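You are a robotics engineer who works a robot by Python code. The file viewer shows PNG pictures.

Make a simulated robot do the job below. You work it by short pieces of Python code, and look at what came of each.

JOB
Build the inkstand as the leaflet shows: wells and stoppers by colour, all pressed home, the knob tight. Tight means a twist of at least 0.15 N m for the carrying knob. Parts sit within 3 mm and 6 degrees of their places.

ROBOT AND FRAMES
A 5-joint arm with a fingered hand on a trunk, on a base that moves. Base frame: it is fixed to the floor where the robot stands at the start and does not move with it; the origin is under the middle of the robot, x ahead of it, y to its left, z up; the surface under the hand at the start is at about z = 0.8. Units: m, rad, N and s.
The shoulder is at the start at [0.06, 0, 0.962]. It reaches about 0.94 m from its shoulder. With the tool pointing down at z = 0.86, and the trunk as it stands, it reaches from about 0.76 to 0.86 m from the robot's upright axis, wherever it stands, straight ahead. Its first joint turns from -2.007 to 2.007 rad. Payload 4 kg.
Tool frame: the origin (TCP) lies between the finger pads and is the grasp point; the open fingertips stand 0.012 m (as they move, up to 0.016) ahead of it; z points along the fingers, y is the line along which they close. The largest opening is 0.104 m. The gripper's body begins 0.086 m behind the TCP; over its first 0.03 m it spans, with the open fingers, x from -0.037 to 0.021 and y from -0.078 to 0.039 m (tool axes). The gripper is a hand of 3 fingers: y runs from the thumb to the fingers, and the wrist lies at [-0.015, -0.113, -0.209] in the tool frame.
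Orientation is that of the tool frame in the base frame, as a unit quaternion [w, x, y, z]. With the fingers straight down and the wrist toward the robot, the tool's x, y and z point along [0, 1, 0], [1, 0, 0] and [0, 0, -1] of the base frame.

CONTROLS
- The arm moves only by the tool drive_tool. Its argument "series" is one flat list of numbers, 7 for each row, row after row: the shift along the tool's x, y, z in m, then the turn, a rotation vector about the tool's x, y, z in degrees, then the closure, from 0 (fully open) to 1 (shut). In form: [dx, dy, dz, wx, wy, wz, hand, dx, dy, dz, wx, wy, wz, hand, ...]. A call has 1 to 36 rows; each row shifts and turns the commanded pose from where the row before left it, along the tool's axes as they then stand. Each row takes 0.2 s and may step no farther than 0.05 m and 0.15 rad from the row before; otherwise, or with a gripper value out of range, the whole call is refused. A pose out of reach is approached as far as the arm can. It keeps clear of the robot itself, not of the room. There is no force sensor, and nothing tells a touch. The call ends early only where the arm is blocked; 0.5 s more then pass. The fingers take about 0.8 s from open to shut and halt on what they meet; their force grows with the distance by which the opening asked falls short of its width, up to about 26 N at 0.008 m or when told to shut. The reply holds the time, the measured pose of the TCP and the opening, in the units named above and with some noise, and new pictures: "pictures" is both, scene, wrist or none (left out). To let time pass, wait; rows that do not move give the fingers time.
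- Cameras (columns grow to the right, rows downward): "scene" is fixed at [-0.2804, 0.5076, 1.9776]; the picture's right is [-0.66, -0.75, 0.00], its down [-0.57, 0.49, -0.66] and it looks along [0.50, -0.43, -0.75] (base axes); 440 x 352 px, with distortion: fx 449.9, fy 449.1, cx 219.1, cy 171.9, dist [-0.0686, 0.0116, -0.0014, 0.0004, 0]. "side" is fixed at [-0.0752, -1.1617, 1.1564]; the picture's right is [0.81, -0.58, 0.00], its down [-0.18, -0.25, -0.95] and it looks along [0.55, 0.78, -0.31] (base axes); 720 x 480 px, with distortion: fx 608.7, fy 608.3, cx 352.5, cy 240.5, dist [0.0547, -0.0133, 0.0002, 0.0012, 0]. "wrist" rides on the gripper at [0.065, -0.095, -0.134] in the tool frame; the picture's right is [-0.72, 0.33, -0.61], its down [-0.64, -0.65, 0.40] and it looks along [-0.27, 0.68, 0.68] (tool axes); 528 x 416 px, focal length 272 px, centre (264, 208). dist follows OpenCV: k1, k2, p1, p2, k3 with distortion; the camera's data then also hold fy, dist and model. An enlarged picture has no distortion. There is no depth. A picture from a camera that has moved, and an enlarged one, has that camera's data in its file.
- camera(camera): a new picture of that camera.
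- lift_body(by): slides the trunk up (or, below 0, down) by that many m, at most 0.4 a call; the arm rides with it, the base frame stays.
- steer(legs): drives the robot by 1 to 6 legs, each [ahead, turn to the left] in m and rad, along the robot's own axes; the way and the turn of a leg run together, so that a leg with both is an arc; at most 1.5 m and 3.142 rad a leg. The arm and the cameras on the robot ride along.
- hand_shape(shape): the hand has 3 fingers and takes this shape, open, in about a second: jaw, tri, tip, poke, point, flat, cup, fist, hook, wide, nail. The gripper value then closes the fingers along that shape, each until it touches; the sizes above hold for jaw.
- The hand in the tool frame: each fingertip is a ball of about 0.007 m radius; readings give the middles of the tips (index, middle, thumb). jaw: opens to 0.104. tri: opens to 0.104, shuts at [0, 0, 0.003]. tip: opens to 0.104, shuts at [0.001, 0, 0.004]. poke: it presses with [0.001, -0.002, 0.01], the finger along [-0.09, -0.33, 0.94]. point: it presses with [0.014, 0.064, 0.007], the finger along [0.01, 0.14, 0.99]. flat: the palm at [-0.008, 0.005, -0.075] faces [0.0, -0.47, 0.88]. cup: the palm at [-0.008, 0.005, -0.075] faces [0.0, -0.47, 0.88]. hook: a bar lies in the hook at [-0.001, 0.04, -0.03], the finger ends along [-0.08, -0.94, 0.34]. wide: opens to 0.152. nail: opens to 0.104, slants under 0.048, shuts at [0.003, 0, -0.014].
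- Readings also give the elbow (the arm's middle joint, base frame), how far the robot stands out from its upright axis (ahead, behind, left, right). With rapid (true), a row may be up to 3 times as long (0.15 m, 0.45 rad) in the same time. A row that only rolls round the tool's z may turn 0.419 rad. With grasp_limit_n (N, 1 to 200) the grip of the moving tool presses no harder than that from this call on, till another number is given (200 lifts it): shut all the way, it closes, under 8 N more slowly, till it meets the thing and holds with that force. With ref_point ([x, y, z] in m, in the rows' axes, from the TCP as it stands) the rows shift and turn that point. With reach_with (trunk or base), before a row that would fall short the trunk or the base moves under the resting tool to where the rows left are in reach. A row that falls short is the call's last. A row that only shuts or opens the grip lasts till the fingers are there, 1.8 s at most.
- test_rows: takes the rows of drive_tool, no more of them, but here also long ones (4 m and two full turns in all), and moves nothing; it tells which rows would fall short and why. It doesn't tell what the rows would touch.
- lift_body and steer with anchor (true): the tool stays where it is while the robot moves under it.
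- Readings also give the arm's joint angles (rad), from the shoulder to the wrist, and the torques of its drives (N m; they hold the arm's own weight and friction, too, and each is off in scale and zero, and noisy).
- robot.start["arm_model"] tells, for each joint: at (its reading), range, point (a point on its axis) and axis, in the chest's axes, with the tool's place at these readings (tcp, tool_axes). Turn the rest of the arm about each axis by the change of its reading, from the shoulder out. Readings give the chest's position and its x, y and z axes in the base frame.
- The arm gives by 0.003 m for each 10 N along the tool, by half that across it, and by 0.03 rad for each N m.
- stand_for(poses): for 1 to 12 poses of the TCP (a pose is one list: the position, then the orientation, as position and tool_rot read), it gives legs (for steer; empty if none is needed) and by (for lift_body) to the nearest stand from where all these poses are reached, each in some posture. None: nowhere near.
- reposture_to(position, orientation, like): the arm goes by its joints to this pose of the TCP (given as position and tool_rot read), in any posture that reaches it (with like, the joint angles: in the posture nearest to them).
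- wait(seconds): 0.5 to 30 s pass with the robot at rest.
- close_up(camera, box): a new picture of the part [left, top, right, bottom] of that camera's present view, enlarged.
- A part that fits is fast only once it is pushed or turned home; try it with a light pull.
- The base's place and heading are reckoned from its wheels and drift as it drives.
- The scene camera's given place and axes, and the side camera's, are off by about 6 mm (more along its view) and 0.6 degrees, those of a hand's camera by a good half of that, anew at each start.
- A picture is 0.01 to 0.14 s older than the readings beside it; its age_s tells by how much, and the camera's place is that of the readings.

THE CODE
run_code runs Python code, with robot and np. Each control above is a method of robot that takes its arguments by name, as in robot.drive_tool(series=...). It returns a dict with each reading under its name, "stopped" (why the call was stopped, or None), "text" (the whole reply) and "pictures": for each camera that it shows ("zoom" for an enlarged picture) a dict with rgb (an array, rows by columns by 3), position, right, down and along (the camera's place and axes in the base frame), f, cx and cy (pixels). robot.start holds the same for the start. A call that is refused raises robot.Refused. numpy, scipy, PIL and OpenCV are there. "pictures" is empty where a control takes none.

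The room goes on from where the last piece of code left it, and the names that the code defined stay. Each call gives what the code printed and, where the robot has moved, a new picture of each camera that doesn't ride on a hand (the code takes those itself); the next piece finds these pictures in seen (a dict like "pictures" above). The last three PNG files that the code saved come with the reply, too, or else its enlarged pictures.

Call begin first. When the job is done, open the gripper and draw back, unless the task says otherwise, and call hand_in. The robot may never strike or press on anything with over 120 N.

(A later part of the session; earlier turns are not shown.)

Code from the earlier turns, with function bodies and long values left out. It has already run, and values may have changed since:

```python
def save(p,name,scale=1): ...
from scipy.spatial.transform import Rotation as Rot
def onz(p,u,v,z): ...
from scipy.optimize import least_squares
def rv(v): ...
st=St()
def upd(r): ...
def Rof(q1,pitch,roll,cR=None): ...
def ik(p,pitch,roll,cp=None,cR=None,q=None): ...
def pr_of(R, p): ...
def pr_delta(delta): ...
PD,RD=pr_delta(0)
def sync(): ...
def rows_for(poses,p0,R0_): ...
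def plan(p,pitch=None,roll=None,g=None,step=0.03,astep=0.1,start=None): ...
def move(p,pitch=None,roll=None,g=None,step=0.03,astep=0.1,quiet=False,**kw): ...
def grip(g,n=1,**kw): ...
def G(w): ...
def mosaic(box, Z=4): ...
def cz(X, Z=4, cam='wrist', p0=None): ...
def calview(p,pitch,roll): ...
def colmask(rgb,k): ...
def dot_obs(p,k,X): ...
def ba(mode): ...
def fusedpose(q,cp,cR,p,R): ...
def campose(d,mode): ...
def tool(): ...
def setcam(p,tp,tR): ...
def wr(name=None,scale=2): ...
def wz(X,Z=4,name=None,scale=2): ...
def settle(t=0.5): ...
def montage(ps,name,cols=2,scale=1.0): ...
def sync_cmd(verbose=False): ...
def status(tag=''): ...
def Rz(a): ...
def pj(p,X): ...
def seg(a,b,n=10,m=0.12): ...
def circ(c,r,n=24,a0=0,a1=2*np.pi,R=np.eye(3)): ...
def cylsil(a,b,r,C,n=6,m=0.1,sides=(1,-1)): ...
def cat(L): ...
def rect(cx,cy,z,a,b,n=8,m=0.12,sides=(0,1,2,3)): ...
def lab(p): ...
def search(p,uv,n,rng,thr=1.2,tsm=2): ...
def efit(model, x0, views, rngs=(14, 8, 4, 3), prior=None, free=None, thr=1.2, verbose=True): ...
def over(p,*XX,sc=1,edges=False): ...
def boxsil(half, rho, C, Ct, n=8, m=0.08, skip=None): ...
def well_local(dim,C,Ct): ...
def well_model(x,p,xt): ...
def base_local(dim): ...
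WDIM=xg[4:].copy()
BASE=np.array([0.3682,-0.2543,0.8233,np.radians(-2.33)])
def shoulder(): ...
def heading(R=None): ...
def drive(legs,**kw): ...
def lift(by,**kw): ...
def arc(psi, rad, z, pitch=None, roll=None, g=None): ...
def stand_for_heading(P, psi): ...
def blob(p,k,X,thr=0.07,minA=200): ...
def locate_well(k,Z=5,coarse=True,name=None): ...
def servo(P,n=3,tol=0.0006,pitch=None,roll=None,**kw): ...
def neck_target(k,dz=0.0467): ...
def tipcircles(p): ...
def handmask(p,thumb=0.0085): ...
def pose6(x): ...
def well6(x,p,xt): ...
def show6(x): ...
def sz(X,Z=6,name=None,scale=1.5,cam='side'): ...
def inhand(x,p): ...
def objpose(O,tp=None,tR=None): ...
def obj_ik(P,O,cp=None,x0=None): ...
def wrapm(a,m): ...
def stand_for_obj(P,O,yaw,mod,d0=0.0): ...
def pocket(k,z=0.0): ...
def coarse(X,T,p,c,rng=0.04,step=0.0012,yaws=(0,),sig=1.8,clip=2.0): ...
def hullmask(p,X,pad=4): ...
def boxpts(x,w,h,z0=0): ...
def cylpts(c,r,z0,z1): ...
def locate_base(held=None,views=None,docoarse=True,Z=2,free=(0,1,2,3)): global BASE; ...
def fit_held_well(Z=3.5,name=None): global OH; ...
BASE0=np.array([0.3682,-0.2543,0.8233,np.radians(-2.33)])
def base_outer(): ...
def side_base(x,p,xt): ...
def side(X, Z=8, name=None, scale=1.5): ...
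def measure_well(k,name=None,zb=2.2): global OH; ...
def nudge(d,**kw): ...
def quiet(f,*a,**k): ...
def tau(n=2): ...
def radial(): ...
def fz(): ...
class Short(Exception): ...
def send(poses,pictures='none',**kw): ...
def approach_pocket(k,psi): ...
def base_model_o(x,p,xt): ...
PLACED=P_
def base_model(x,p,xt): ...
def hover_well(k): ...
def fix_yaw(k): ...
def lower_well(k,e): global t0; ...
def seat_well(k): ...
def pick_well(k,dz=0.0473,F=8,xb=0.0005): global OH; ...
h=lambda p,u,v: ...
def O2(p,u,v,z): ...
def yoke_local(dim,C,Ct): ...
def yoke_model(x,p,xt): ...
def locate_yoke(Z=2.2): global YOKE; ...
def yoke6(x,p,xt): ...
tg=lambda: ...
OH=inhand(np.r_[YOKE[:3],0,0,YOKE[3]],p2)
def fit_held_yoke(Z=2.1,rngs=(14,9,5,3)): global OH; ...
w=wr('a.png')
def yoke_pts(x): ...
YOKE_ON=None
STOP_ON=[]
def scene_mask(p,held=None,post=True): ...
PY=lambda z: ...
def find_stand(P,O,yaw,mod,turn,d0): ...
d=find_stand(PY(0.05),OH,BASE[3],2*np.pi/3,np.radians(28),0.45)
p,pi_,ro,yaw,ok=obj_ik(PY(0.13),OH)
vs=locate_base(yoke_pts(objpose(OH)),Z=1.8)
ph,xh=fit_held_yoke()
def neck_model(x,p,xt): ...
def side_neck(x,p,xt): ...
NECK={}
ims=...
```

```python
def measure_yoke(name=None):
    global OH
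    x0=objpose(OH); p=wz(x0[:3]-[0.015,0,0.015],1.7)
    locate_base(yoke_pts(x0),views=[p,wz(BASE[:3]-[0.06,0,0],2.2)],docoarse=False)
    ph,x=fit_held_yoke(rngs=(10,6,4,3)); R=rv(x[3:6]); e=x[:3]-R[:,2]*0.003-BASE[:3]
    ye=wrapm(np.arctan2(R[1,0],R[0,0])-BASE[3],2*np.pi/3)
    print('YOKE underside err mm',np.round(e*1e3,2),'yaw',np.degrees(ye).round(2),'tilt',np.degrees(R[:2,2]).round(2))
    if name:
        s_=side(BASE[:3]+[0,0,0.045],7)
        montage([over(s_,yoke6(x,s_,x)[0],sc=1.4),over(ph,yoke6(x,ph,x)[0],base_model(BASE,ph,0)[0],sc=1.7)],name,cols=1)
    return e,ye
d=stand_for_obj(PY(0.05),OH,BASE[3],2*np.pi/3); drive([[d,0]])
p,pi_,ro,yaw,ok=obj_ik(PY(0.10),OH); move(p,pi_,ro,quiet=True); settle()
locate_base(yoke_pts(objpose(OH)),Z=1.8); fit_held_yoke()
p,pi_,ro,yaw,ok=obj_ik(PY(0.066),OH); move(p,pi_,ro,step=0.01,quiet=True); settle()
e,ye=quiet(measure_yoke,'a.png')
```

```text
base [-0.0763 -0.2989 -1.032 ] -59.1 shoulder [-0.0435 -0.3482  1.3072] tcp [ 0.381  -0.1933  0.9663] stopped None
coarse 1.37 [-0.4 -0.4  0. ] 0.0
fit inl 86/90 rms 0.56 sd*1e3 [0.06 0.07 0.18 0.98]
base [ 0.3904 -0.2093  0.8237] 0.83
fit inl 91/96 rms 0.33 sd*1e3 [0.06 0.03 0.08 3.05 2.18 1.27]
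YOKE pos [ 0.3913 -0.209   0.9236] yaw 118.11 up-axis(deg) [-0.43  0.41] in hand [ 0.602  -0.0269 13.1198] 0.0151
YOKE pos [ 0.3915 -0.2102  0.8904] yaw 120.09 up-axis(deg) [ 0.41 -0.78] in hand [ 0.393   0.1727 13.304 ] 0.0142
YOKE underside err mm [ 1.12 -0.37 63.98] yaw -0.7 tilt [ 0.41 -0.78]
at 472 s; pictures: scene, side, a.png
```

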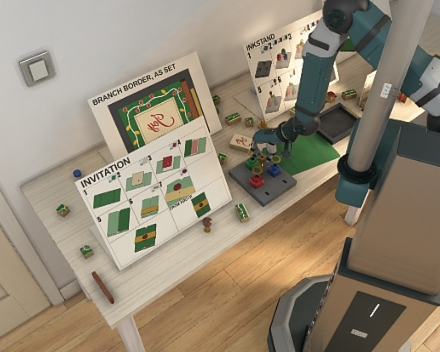

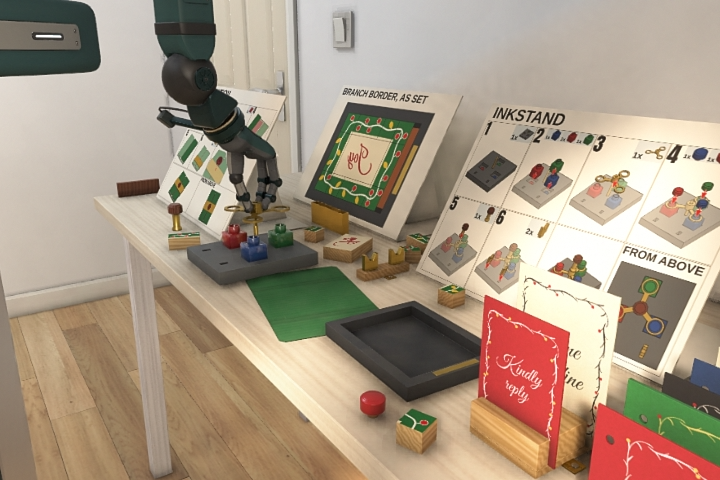

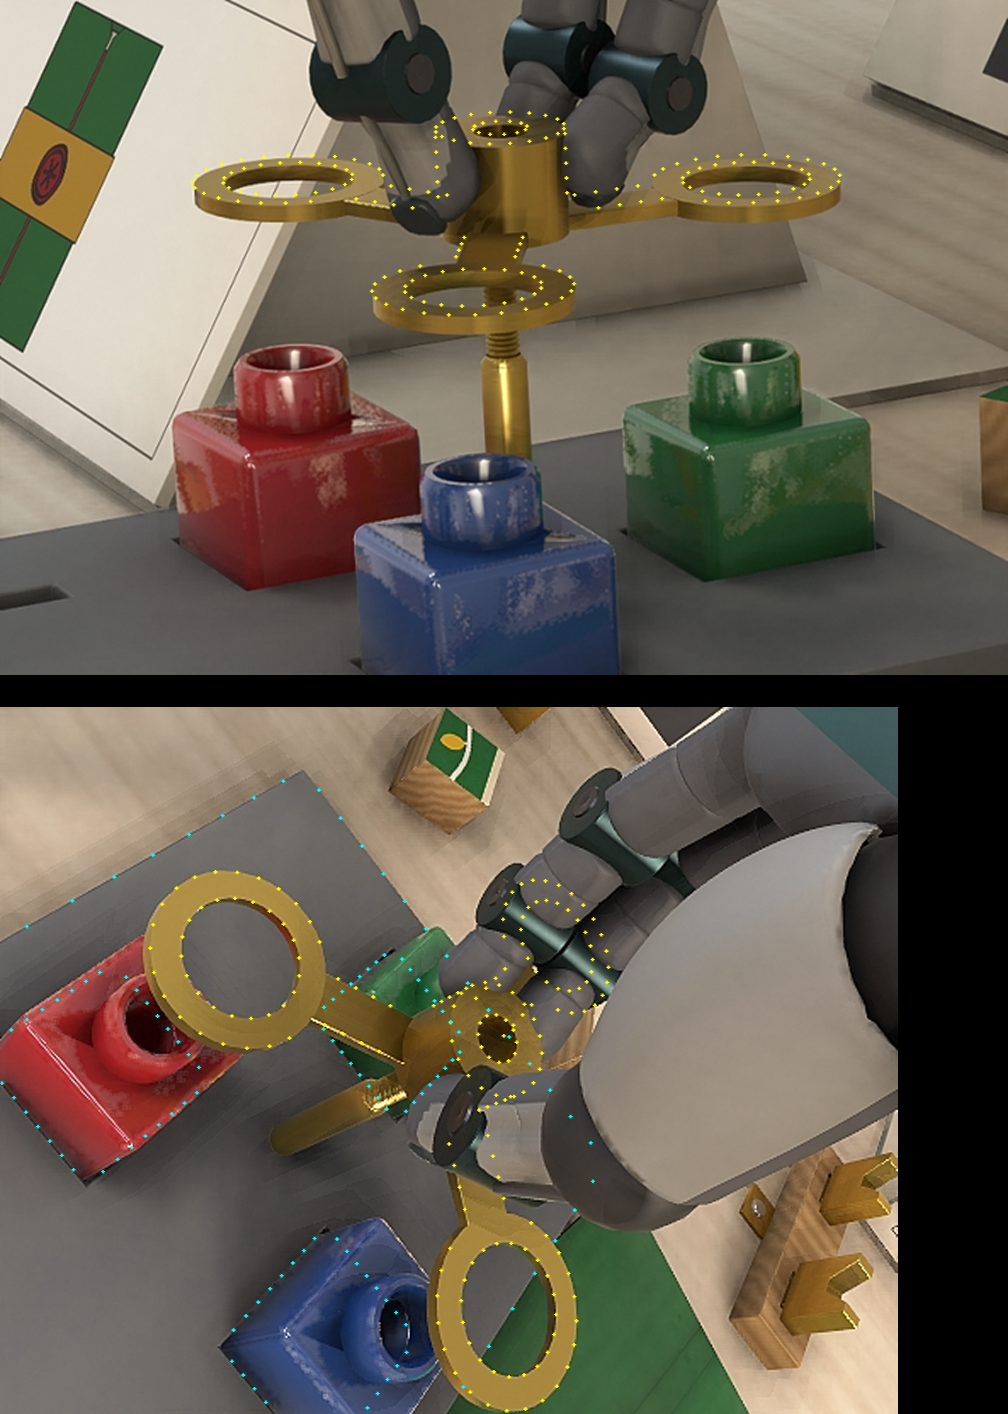

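```python
t0=tau(2)
nudge([-e[0],-e[1],0.0565-e[2]],step=0.003); e,ye=quiet(measure_yoke)
if np.abs(e[:2]).max()>0.0007: nudge([-e[0]*0.6,-e[1]*0.6,0]); e,ye=quiet(measure_yoke)
nudge([-e[0]*0.4,-e[1]*0.4,0.049-e[2]],step=0.0015); print('F',fz().round(1)); e,ye=quiet(measure_yoke,'a.png')
if fz()<2 and e[2]<0.051:
    nudge([-e[0]*0.5,-e[1]*0.5,0.0435-e[2]],step=0.002); print('F',fz().round(1)); e,ye=quiet(measure_yoke)
    nudge([-e[0]*0.5,-e[1]*0.5,0.038-e[2]],step=0.0015); print('F',fz().round(1)); e,ye=quiet(measure_yoke,'a.png')
```

```text
YOKE pos [ 0.3892 -0.209   0.8827] yaw 119.26 up-axis(deg) [ 0.36 -0.84] in hand [ 0.5554  0.1492 13.3324] 0.0142
YOKE underside err mm [-0.77  0.48 56.44] yaw -1.55 tilt [ 0.36 -0.84]
YOKE pos [ 0.3896 -0.2111  0.882 ] yaw 119.08 up-axis(deg) [ 0.34 -0.73] in hand [ 0.5509  0.198  13.3572] 0.0142
YOKE underside err mm [-0.29 -0.85 55.99] yaw -1.65 tilt [ 0.34 -0.73]
F -1.0
YOKE pos [ 0.3907 -0.2091  0.8758] yaw 119.22 up-axis(deg) [ 0.26 -0.84] in hand [ 0.5395  0.1945 13.3528] 0.0142
YOKE underside err mm [-0.07  0.37 49.18] yaw -1.55 tilt [ 0.26 -0.84]
F 0.2
YOKE pos [ 0.3911 -0.2088  0.8695] yaw 119.24 up-axis(deg) [ 0.19 -0.88] in hand [ 0.5458  0.161  13.3333] 0.0142
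YOKE underside err mm [ 0.05  0.85 42.91] yaw -1.47 tilt [ 0.19 -0.88]
F -0.7
YOKE pos [ 0.3895 -0.21    0.8652] yaw 119.22 up-axis(deg) [ 0.28 -0.85] in hand [ 0.563   0.1454 13.3093] 0.0142
YOKE underside err mm [-0.84 -0.19 39.01] yaw -1.52 tilt [ 0.28 -0.85]
at 480 s; pictures: scene, side, a.png
```

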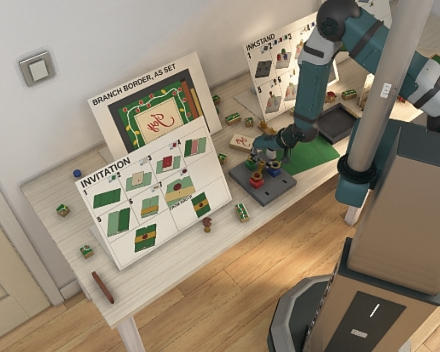

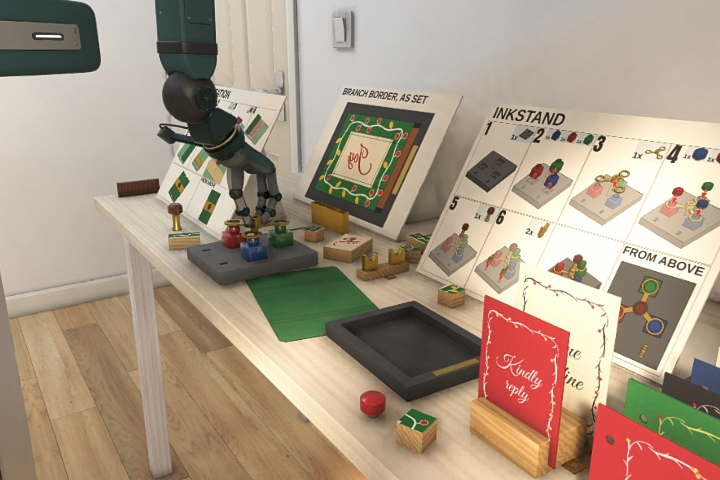

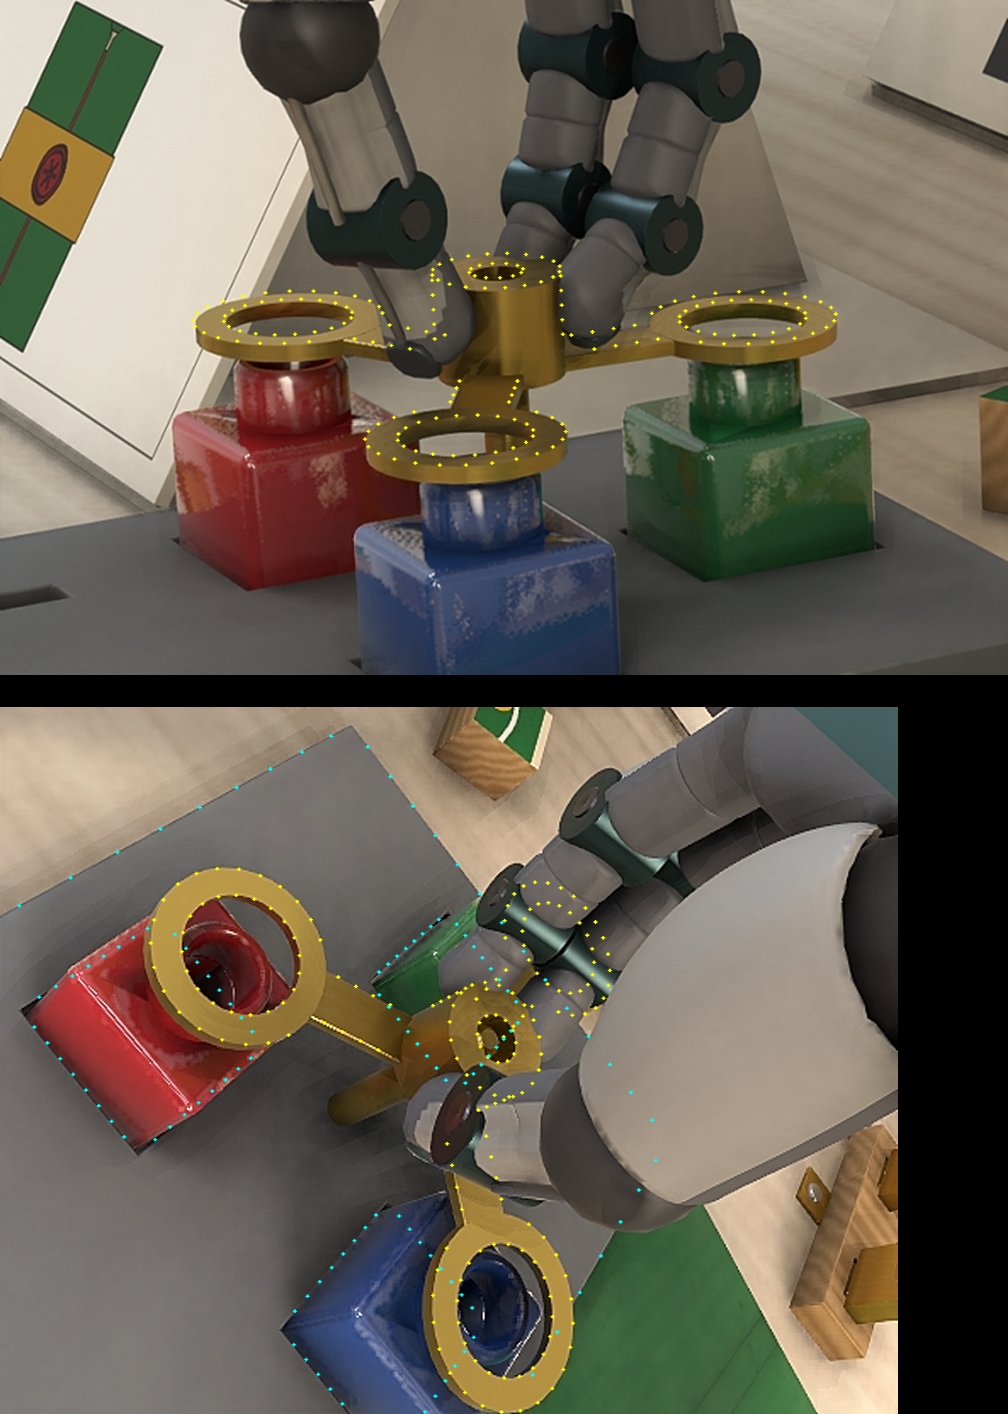

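```python
def trim(dyaw,dtilt,dpos,wy=2.0):
    # wanted change of the held object's yaw / up-axis / position, by pitch and roll
    Po=st.pc+st.Rc@OH[0]+dpos; R0_=st.Rc@OH[1]
    def sol(x):
        p=st.pc.copy()
        for i in range(3): q,R,ok=ik(p,x[0],x[1]); p=Po-R@OH[0]
        return p,R@OH[1]
    def f(x):
        p,Ro=sol(x); w=Rot.from_matrix(Ro@R0_.T).as_rotvec(); return [wy*(w[2]-dyaw),w[1]-dtilt[0],-w[0]-dtilt[1]]
    s=least_squares(f,[st.pitch,st.roll],x_scale=0.01,diff_step=None,method='lm'); print('TRIM left deg',np.degrees(s.fun).round(2),np.degrees(s.x).round(2))
    move(sol(s.x)[0],s.x[0],s.x[1],quiet=True,step=0.002); settle()
Ro=rv(objpose(OH)[3:6])
trim(-ye,-Ro[:2,2],np.r_[-e[:2]*0.6,-0.0015],wy=1.5); e,ye=quiet(measure_yoke)
nudge([-e[0]*0.5,-e[1]*0.5,0.0325-e[2]],step=0.001); print('F',fz().round(1)); e,ye=quiet(measure_yoke,'a.png')
```

```text
TRIM left deg [-0.06 -0.03  0.13] [142.12  -2.25]
YOKE pos [ 0.3912 -0.2095  0.8638] yaw 121.29 up-axis(deg) [ 1.5  -0.34] in hand [ 1.0836  0.545  13.1677] 0.015
YOKE underside err mm [ 0.02  0.05 36.99] yaw 0.59 tilt [ 1.5  -0.34]
F -0.5
YOKE pos [ 0.3909 -0.2095  0.8602] yaw 121.13 up-axis(deg) [ 1.5  -0.16] in hand [ 1.0948  0.4986 13.1574] 0.0151
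YOKE underside err mm [-0.12  0.51 33.18] yaw 0.42 tilt [ 1.5  -0.16]
at 483 s; pictures: scene, side, a.png
```

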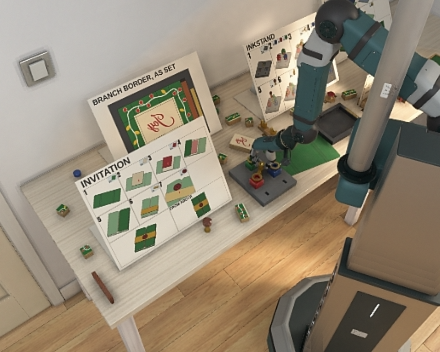

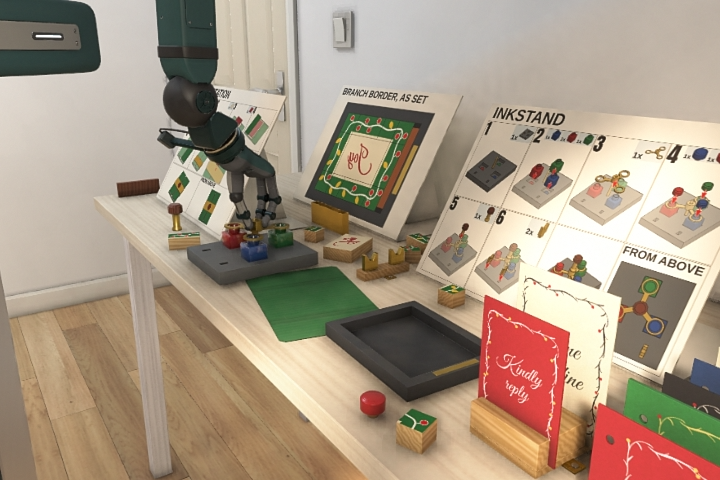

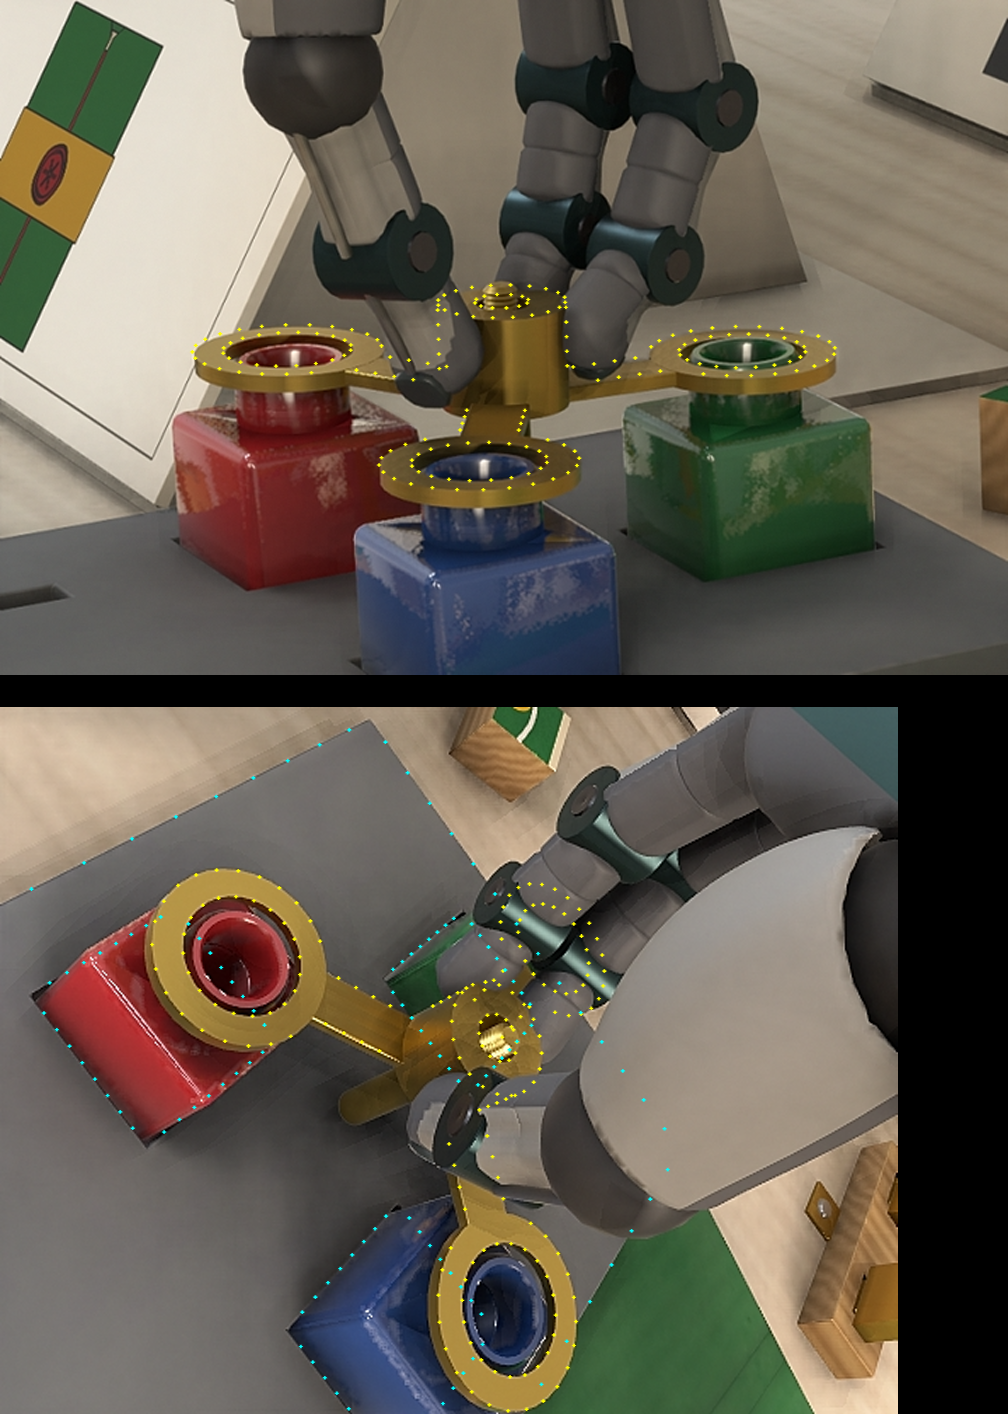

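```python
nudge([0,-0.0002,-0.006],step=0.0015); print('z',tool()[0][2].round(4),'F',fz().round(1))
for i in range(7):
    nudge([0,0,-0.002]); print('cmd z',st.pc[2].round(4),'z',tool()[0][2].round(4),'F',fz().round(1),st.gap)
    if fz()>10: break
e,ye=quiet(measure_yoke,'a.png')
```

```text
z 0.8667 F -2.5
cmd z 0.8638 z 0.8652 F -0.5 0.0151
cmd z 0.8618 z 0.8642 F 2.6 0.015
cmd z 0.8598 z 0.8634 F 6.2 0.0151
cmd z 0.8578 z 0.8628 F 8.2 0.0151
cmd z 0.8558 z 0.8625 F 10.6 0.0155
YOKE pos [ 0.3914 -0.2094  0.8518] yaw 120.82 up-axis(deg) [-0.57 -0.03] in hand [ 1.4463  0.2816 10.6695] 0.0155
YOKE underside err mm [ 0.14  0.49 24.76] yaw 0.03 tilt [-0.57 -0.03]
at 490 s; pictures: scene, side, a.png
```

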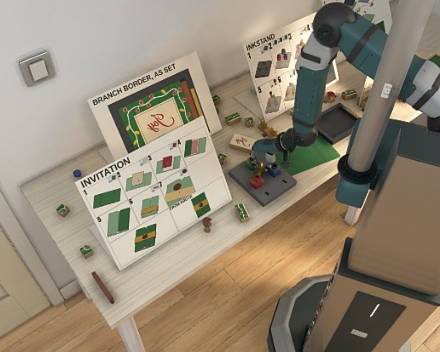

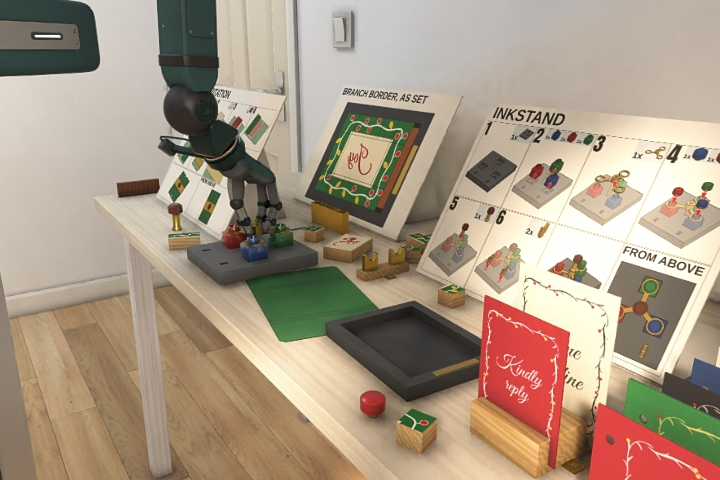

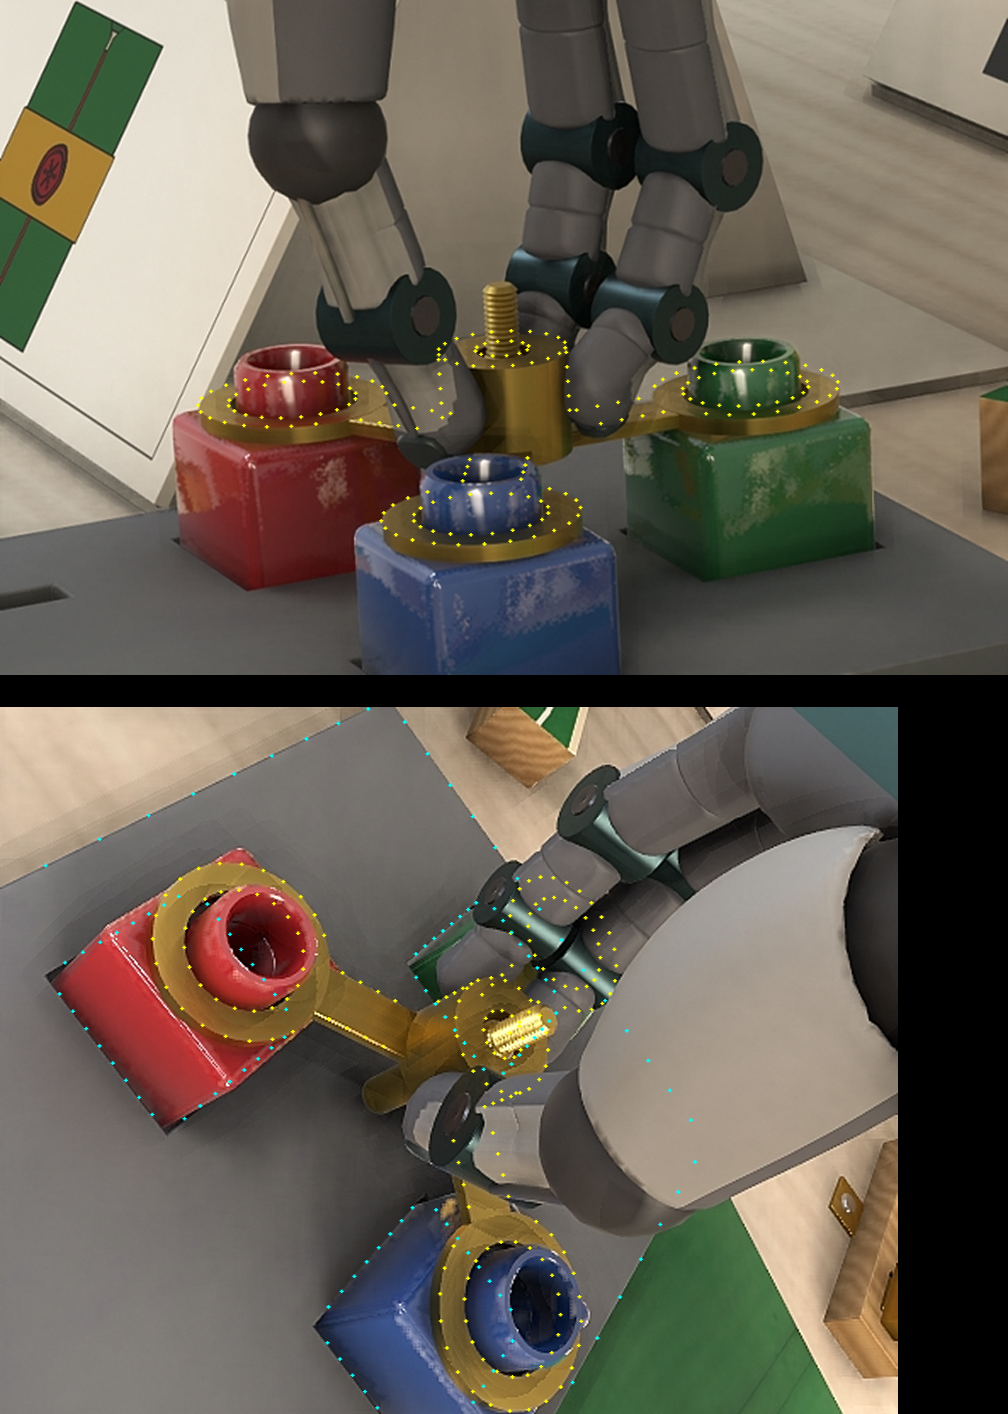

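```python
nudge([0,0,tool()[0][2]-st.pc[2]+0.001],step=0.003)
grip(G(0.027)); move(st.pc+[0,0,0.035],step=0.007,quiet=True); move(st.pc+[0,0,0.08],quiet=True); YOKE_ON=0.027
side(BASE[:3]+[0,0,0.025],6,'a.png')
def tocur(P0): return BASE[:3]+Rz(BASE[3]-BASE0[3])@(np.array(P0)-BASE0[:3])
SR=tocur([0.252,-0.741,0.821]); print(SR)
move([0.33,-0.45,1.02],PD,RD,quiet=True); move([SR[0]-0.02,SR[1]+0.03,1.0]); move([SR[0]-0.01,SR[1]+0.015,0.92]); settle()
wr('b.png'); RV=[wz(SR-[0,0,0.01],5,'c.png')]
```

```text
grip 0.7403846153846154 gap 0.0283 tips [[0.0089, 0.0196, 0.0031], [-0.0081, 0.0207, 0.0042], [0.0009, -0.0214, 0.0031]]
[ 0.3017 -0.7022  0.8218]
 tool [ 0.2816 -0.6711  1.0033] err mm [-0.1  1.1  3.3] rot [ 0.03 -0.1   0.08] gap 0.0284 q [-0.215  0.663  2.279 -0.447  0.002] tau [ -0.06 -13.88  -2.35  -0.73  -0.18] t 499.3
 tool [ 0.2917 -0.6866  0.9208] err mm [-0.   0.6  0.8] rot [-0.03  0.2   0.29] gap 0.0284 q [-0.208  0.932  2.119 -0.553 -0.005] tau [ -0.83 -16.06  -1.85  -0.71  -0.08] t 500.3
at 501 s; pictures: scene, side, a.png, b.png, c.png
```

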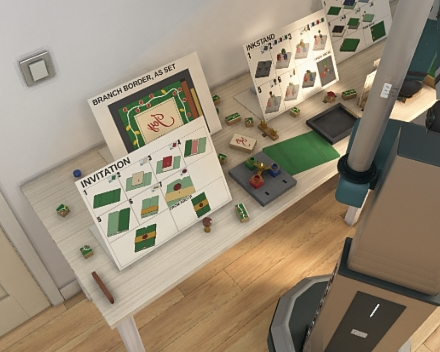

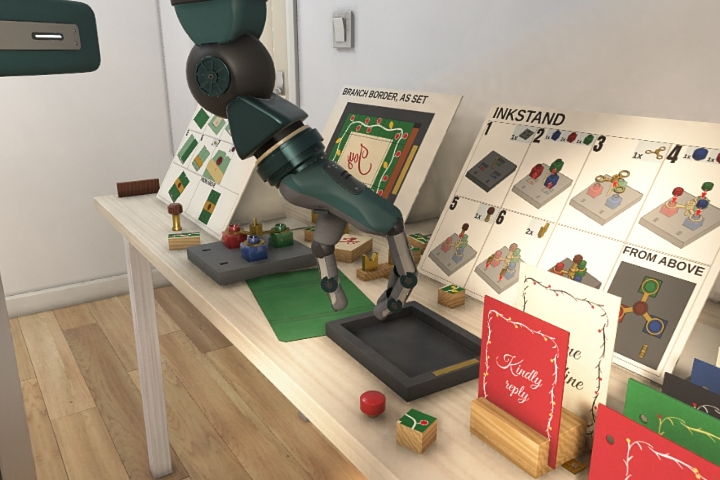

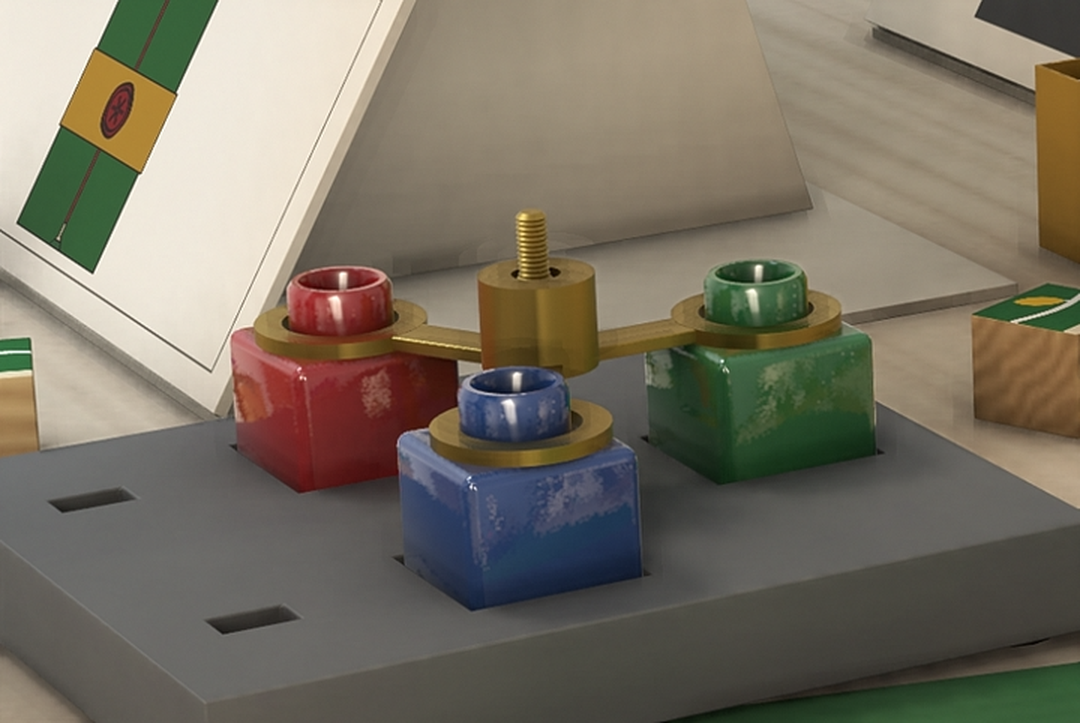

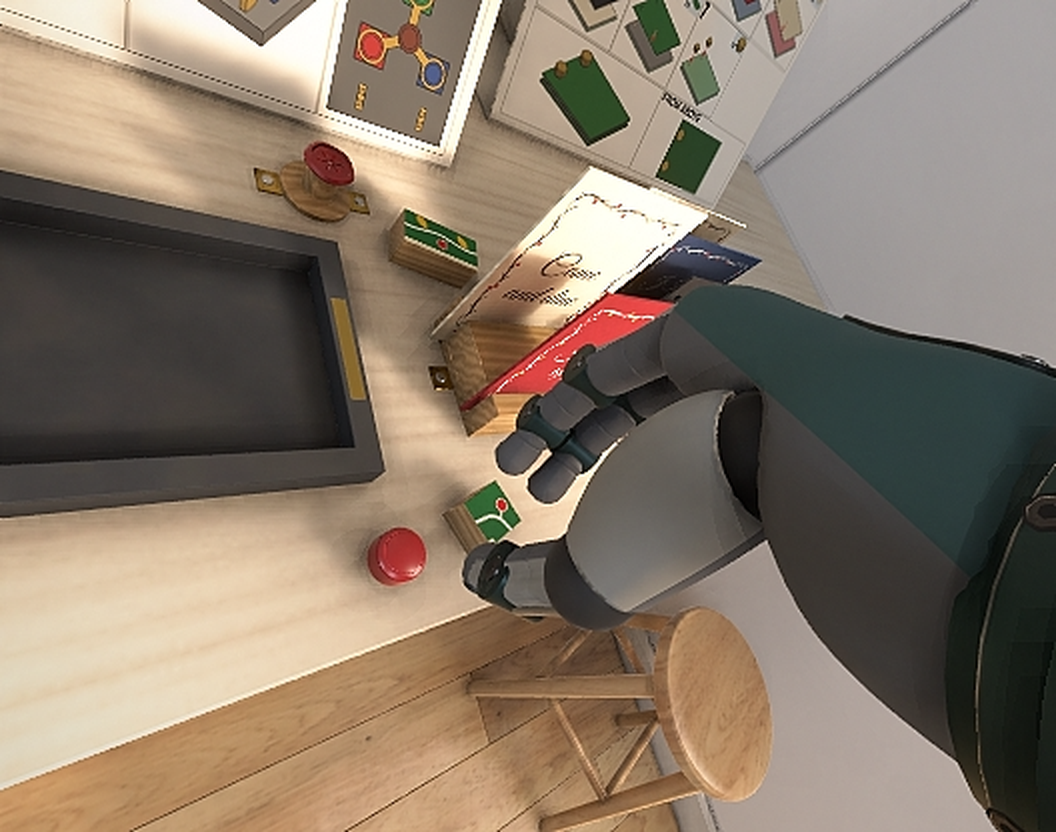

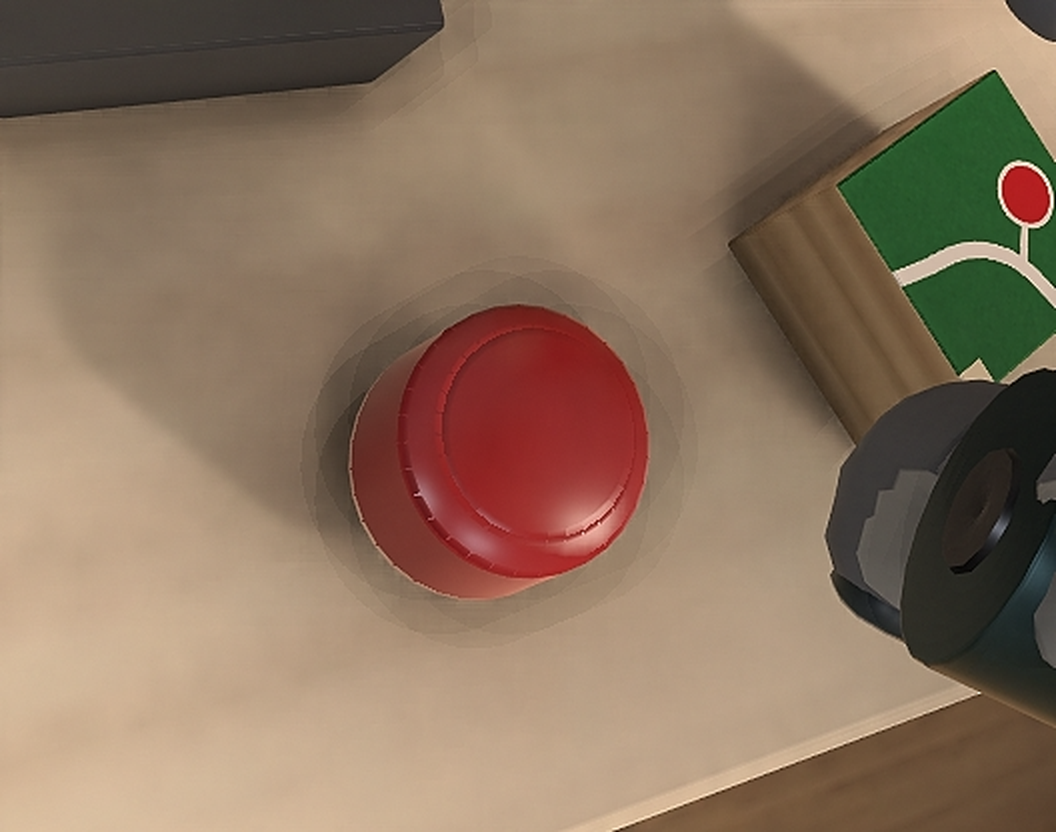

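```python
def cyl_outline(r,z0,z1,C,Ct,n=12,m=0.25,ns=3):
    # outline of an upright cylinder seen from above, local frame
    a=np.arctan2(Ct[1],Ct[0])
    return cat([circ([0,0,z0],r,n,a-np.pi/2+m,a+np.pi/2-m),circ([0,0,z1],r,n,a+np.pi/2+m,a+1.5*np.pi-m),cylsil([0,0,z0],[0,0,z1],r,C,ns,0.2)])
def stop_model(x,p,xt):
    X,T=cyl_outline(x[3],0,x[4],p['position']-x[:3],p['position']-xt[:3]); return X+x[:3],T
c=onz(RV[0],522/2,440/2,0.819); print(c)
move([c[0]+0.005,c[1]+0.045,0.87],quiet=True); settle(); RV.append(wz(c-[0,0,0.005],5))
move([c[0],c[1],0.86],quiet=True); settle(); RV.append(wz(c-[0,0,0.005],5))
for v in RV: v['mask']=handmask(v)
xs=efit(stop_model,[c[0],c[1],0.807,0.012,0.012],RV,rngs=(25,15,8,4,3)); print(xs)
s_=sz([0.252,-0.741,0.812],12)
montage([over(v,stop_model(xs,v,xs)[0]) for v in RV]+[s_['rgb'][30:446,96:624]],'a.png'); print(s_['f'],np.linalg.norm(s_['position']-[0.252,-0.741,0.812]))
```

```text
[ 0.2986 -0.697   0.819 ]
fit inl 57/64 rms 0.48 sd*1e3 [0.04 0.15 0.29 0.04 0.16]
[ 0.2984 -0.6963  0.8106  0.0128  0.0108]
7325.6 0.6345547178927914
at 504 s; pictures: scene, side, a.png
```

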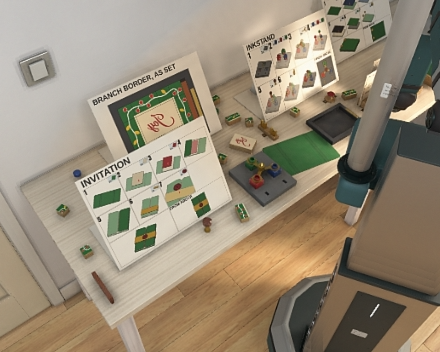

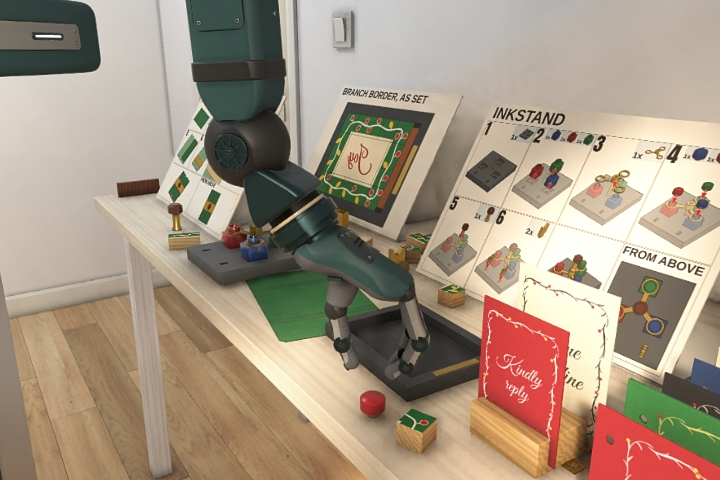

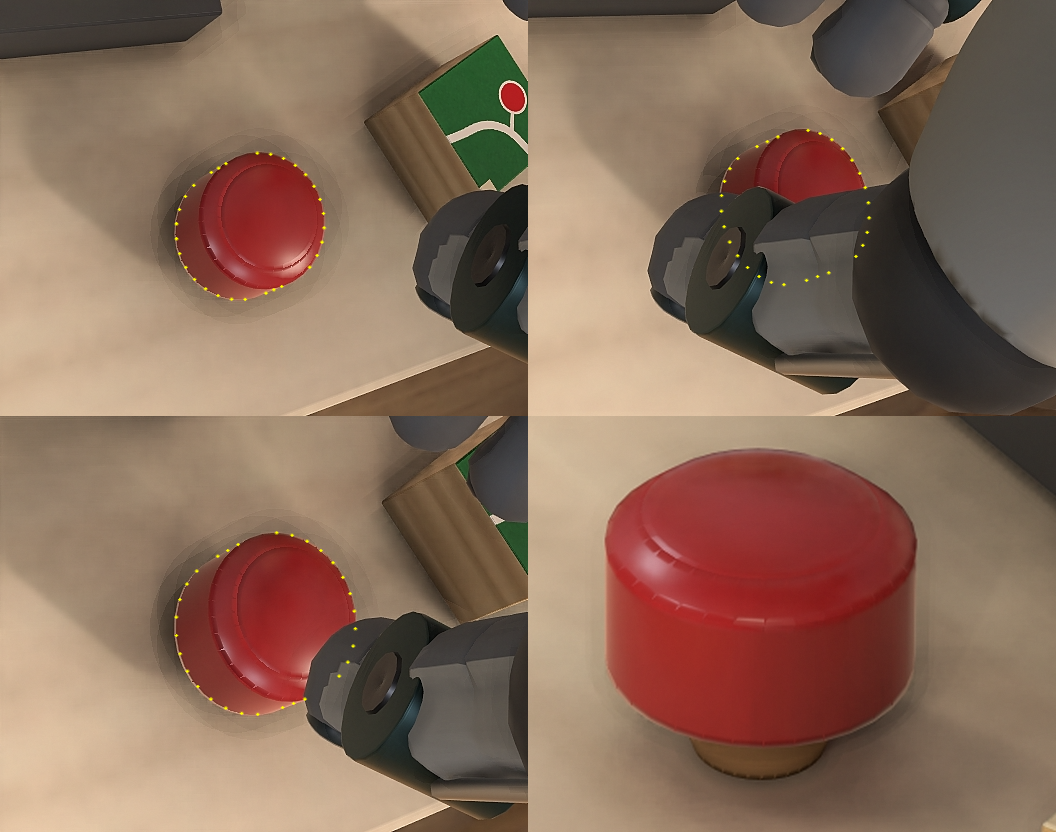

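```python
SDIM=np.array([0.013,0.0122]); SZ=0.8085
def locate_stop(S,k=None,Z=5,rngs=(20,12,6,3)):
    S=np.array(S,float); S[2]=SZ
    if k is not None:
        p=wz(S+[0,0,0.008],3.5); c,A=blob(p,k,S+[0,0,0.008],0.14 if k=='r' else 0.07); X=onz(p,*c,SZ+0.007); print('coarse',(X-S)[:2]*1e3,A); S[:2]=X[:2]
    p=wz(S+[0,0,0.006],Z); p['mask']=handmask(p)
    x=efit(stop_model,np.r_[S,SDIM],[p],rngs=rngs,free=[0,1]); print('stopper',x[:3]); return x[:3],p
def stop6(x,p,xt):
    R=rv([x[3],x[4],0]); Rt=rv([xt[3],xt[4],0]); C=R.T@(p['position']-x[:3]); Ct=Rt.T@(p['position']-xt[:3])
    X,T=cyl_outline(SDIM[0],0,SDIM[1],C,Ct,14,0.15,4); return X@R.T+x[:3],T@R.T
def stop_pose():
    x=objpose(OH); u=rv(x[3:6])[:,2]; return np.r_[x[:3],-u[1],u[0]]
def pick_stop(S,name='a.png'):
    global OH
    tg=lambda: S+[0,0,0.0102]-st.Rc@np.array([-0.0002,0.0009,0])
    grip(G(0.040)); servo(tg()+[0,0,0.03]); settle(); S,p0=locate_stop(S)
    servo(tg()+[0,0,0.012]); servo(tg(),step=0.003); settle(); S,p1=locate_stop(S,rngs=(10,6,3)); e=tg()-tool()[0]; print('grasp err',e*1e3)
    if np.abs(e).max()>0.003: print('too far'); save(p1,name); return False
    if np.abs(e[:2]).max()>0.0007: nudge(e*0.6); S,p1=locate_stop(S,rngs=(10,6,3)); print('grasp err',(tg()-tool()[0])*1e3)
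    grip(1.0,grasp_limit_n=5); grip(1.0,grasp_limit_n=9); settle(); S2,p2=locate_stop(S,rngs=(14,8,4,3))
    OH=inhand(np.r_[S2,0,0,0],p2)
    move(st.pc+[0,0,0.008],step=0.004,quiet=True); move(st.pc+[0,0,0.02],step=0.015,quiet=True); settle()
    x0=stop_pose(); p=wz(x0[:3]+[0,0,0.006],5); p['mask']=handmask(p)
    x=efit(stop6,x0,[p],rngs=(14,8,4,3),prior=lambda x:np.r_[(x[2]-x0[2])/0.001,x[3:5]/0.03]); OH=inhand(np.r_[x,0],p); print('held',x,OH[0]*1e3,st.gap,st.tips.ravel())
    montage([p0,p1,p2,over(p,stop6(x,p,x)[0])],name); return True
SR,_=locate_stop(xs[:3]); pick_stop(SR)
sz([0.252,-0.741,0.84],8,'b.png');
```

```text
fit inl 12/18 rms 0.69 sd*1e3 [0.07 0.09]
stopper [ 0.2986 -0.6977  0.8085]
grip 0.6153846153846154 gap 0.0402 tips [[0.0085, 0.0271, 0.0028], [-0.0073, 0.0273, 0.0044], [-0.0001, -0.0287, 0.0034]]
servo left mm [ 0.2 -0.1 -0.5] tool [ 0.298  -0.6968  0.8492] head -47.36
fit inl 13/21 rms 0.69 sd*1e3 [0.08 0.07]
stopper [ 0.298  -0.6962  0.8085]
servo left mm [ 0.8 -0.7 -0. ] tool [ 0.2967 -0.6947  0.8307] head -47.27
servo left mm [-0.5 -0.2 -0.7] tool [ 0.298  -0.6952  0.8194] head -47.34
fit inl 16/20 rms 0.62 sd*1e3 [0.04 0.06]
stopper [ 0.2987 -0.6975  0.8085]
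grasp err [ 0.1946 -1.4705 -0.6971]
fit inl 19/19 rms 0.46 sd*1e3 [0.03 0.03]
stopper [ 0.2984 -0.6972  0.8085]
grasp err [0.2947 0.4853 0.6315]
grip 1.0 gap 0.0226 tips [[0.0092, 0.0162, 0.0042], [-0.0095, 0.0162, 0.0037], [-0.0006, -0.0222, 0.0025]]
grip 1.0 gap 0.0186 tips [[0.0085, 0.0149, 0.0037], [-0.0092, 0.0139, 0.0043], [0.0, -0.0192, 0.0022]]
fit inl 8/9 rms 0.69 sd*1e3 [0.1  0.08]
stopper [ 0.2974 -0.6958  0.8085]
fit inl 14/16 rms 0.29 sd*1e3 [ 0.08  0.25  0.23 11.37 10.03]
held [ 0.2984 -0.6982  0.8328  0.0126 -0.0136] [-0.6167  1.1763 13.0144] 0.0195 [ 0.0094  0.0153  0.0034 -0.0092  0.0139  0.0043  0.     -0.0192  0.0022]
at 518 s; pictures: scene, side, a.png, b.png
```

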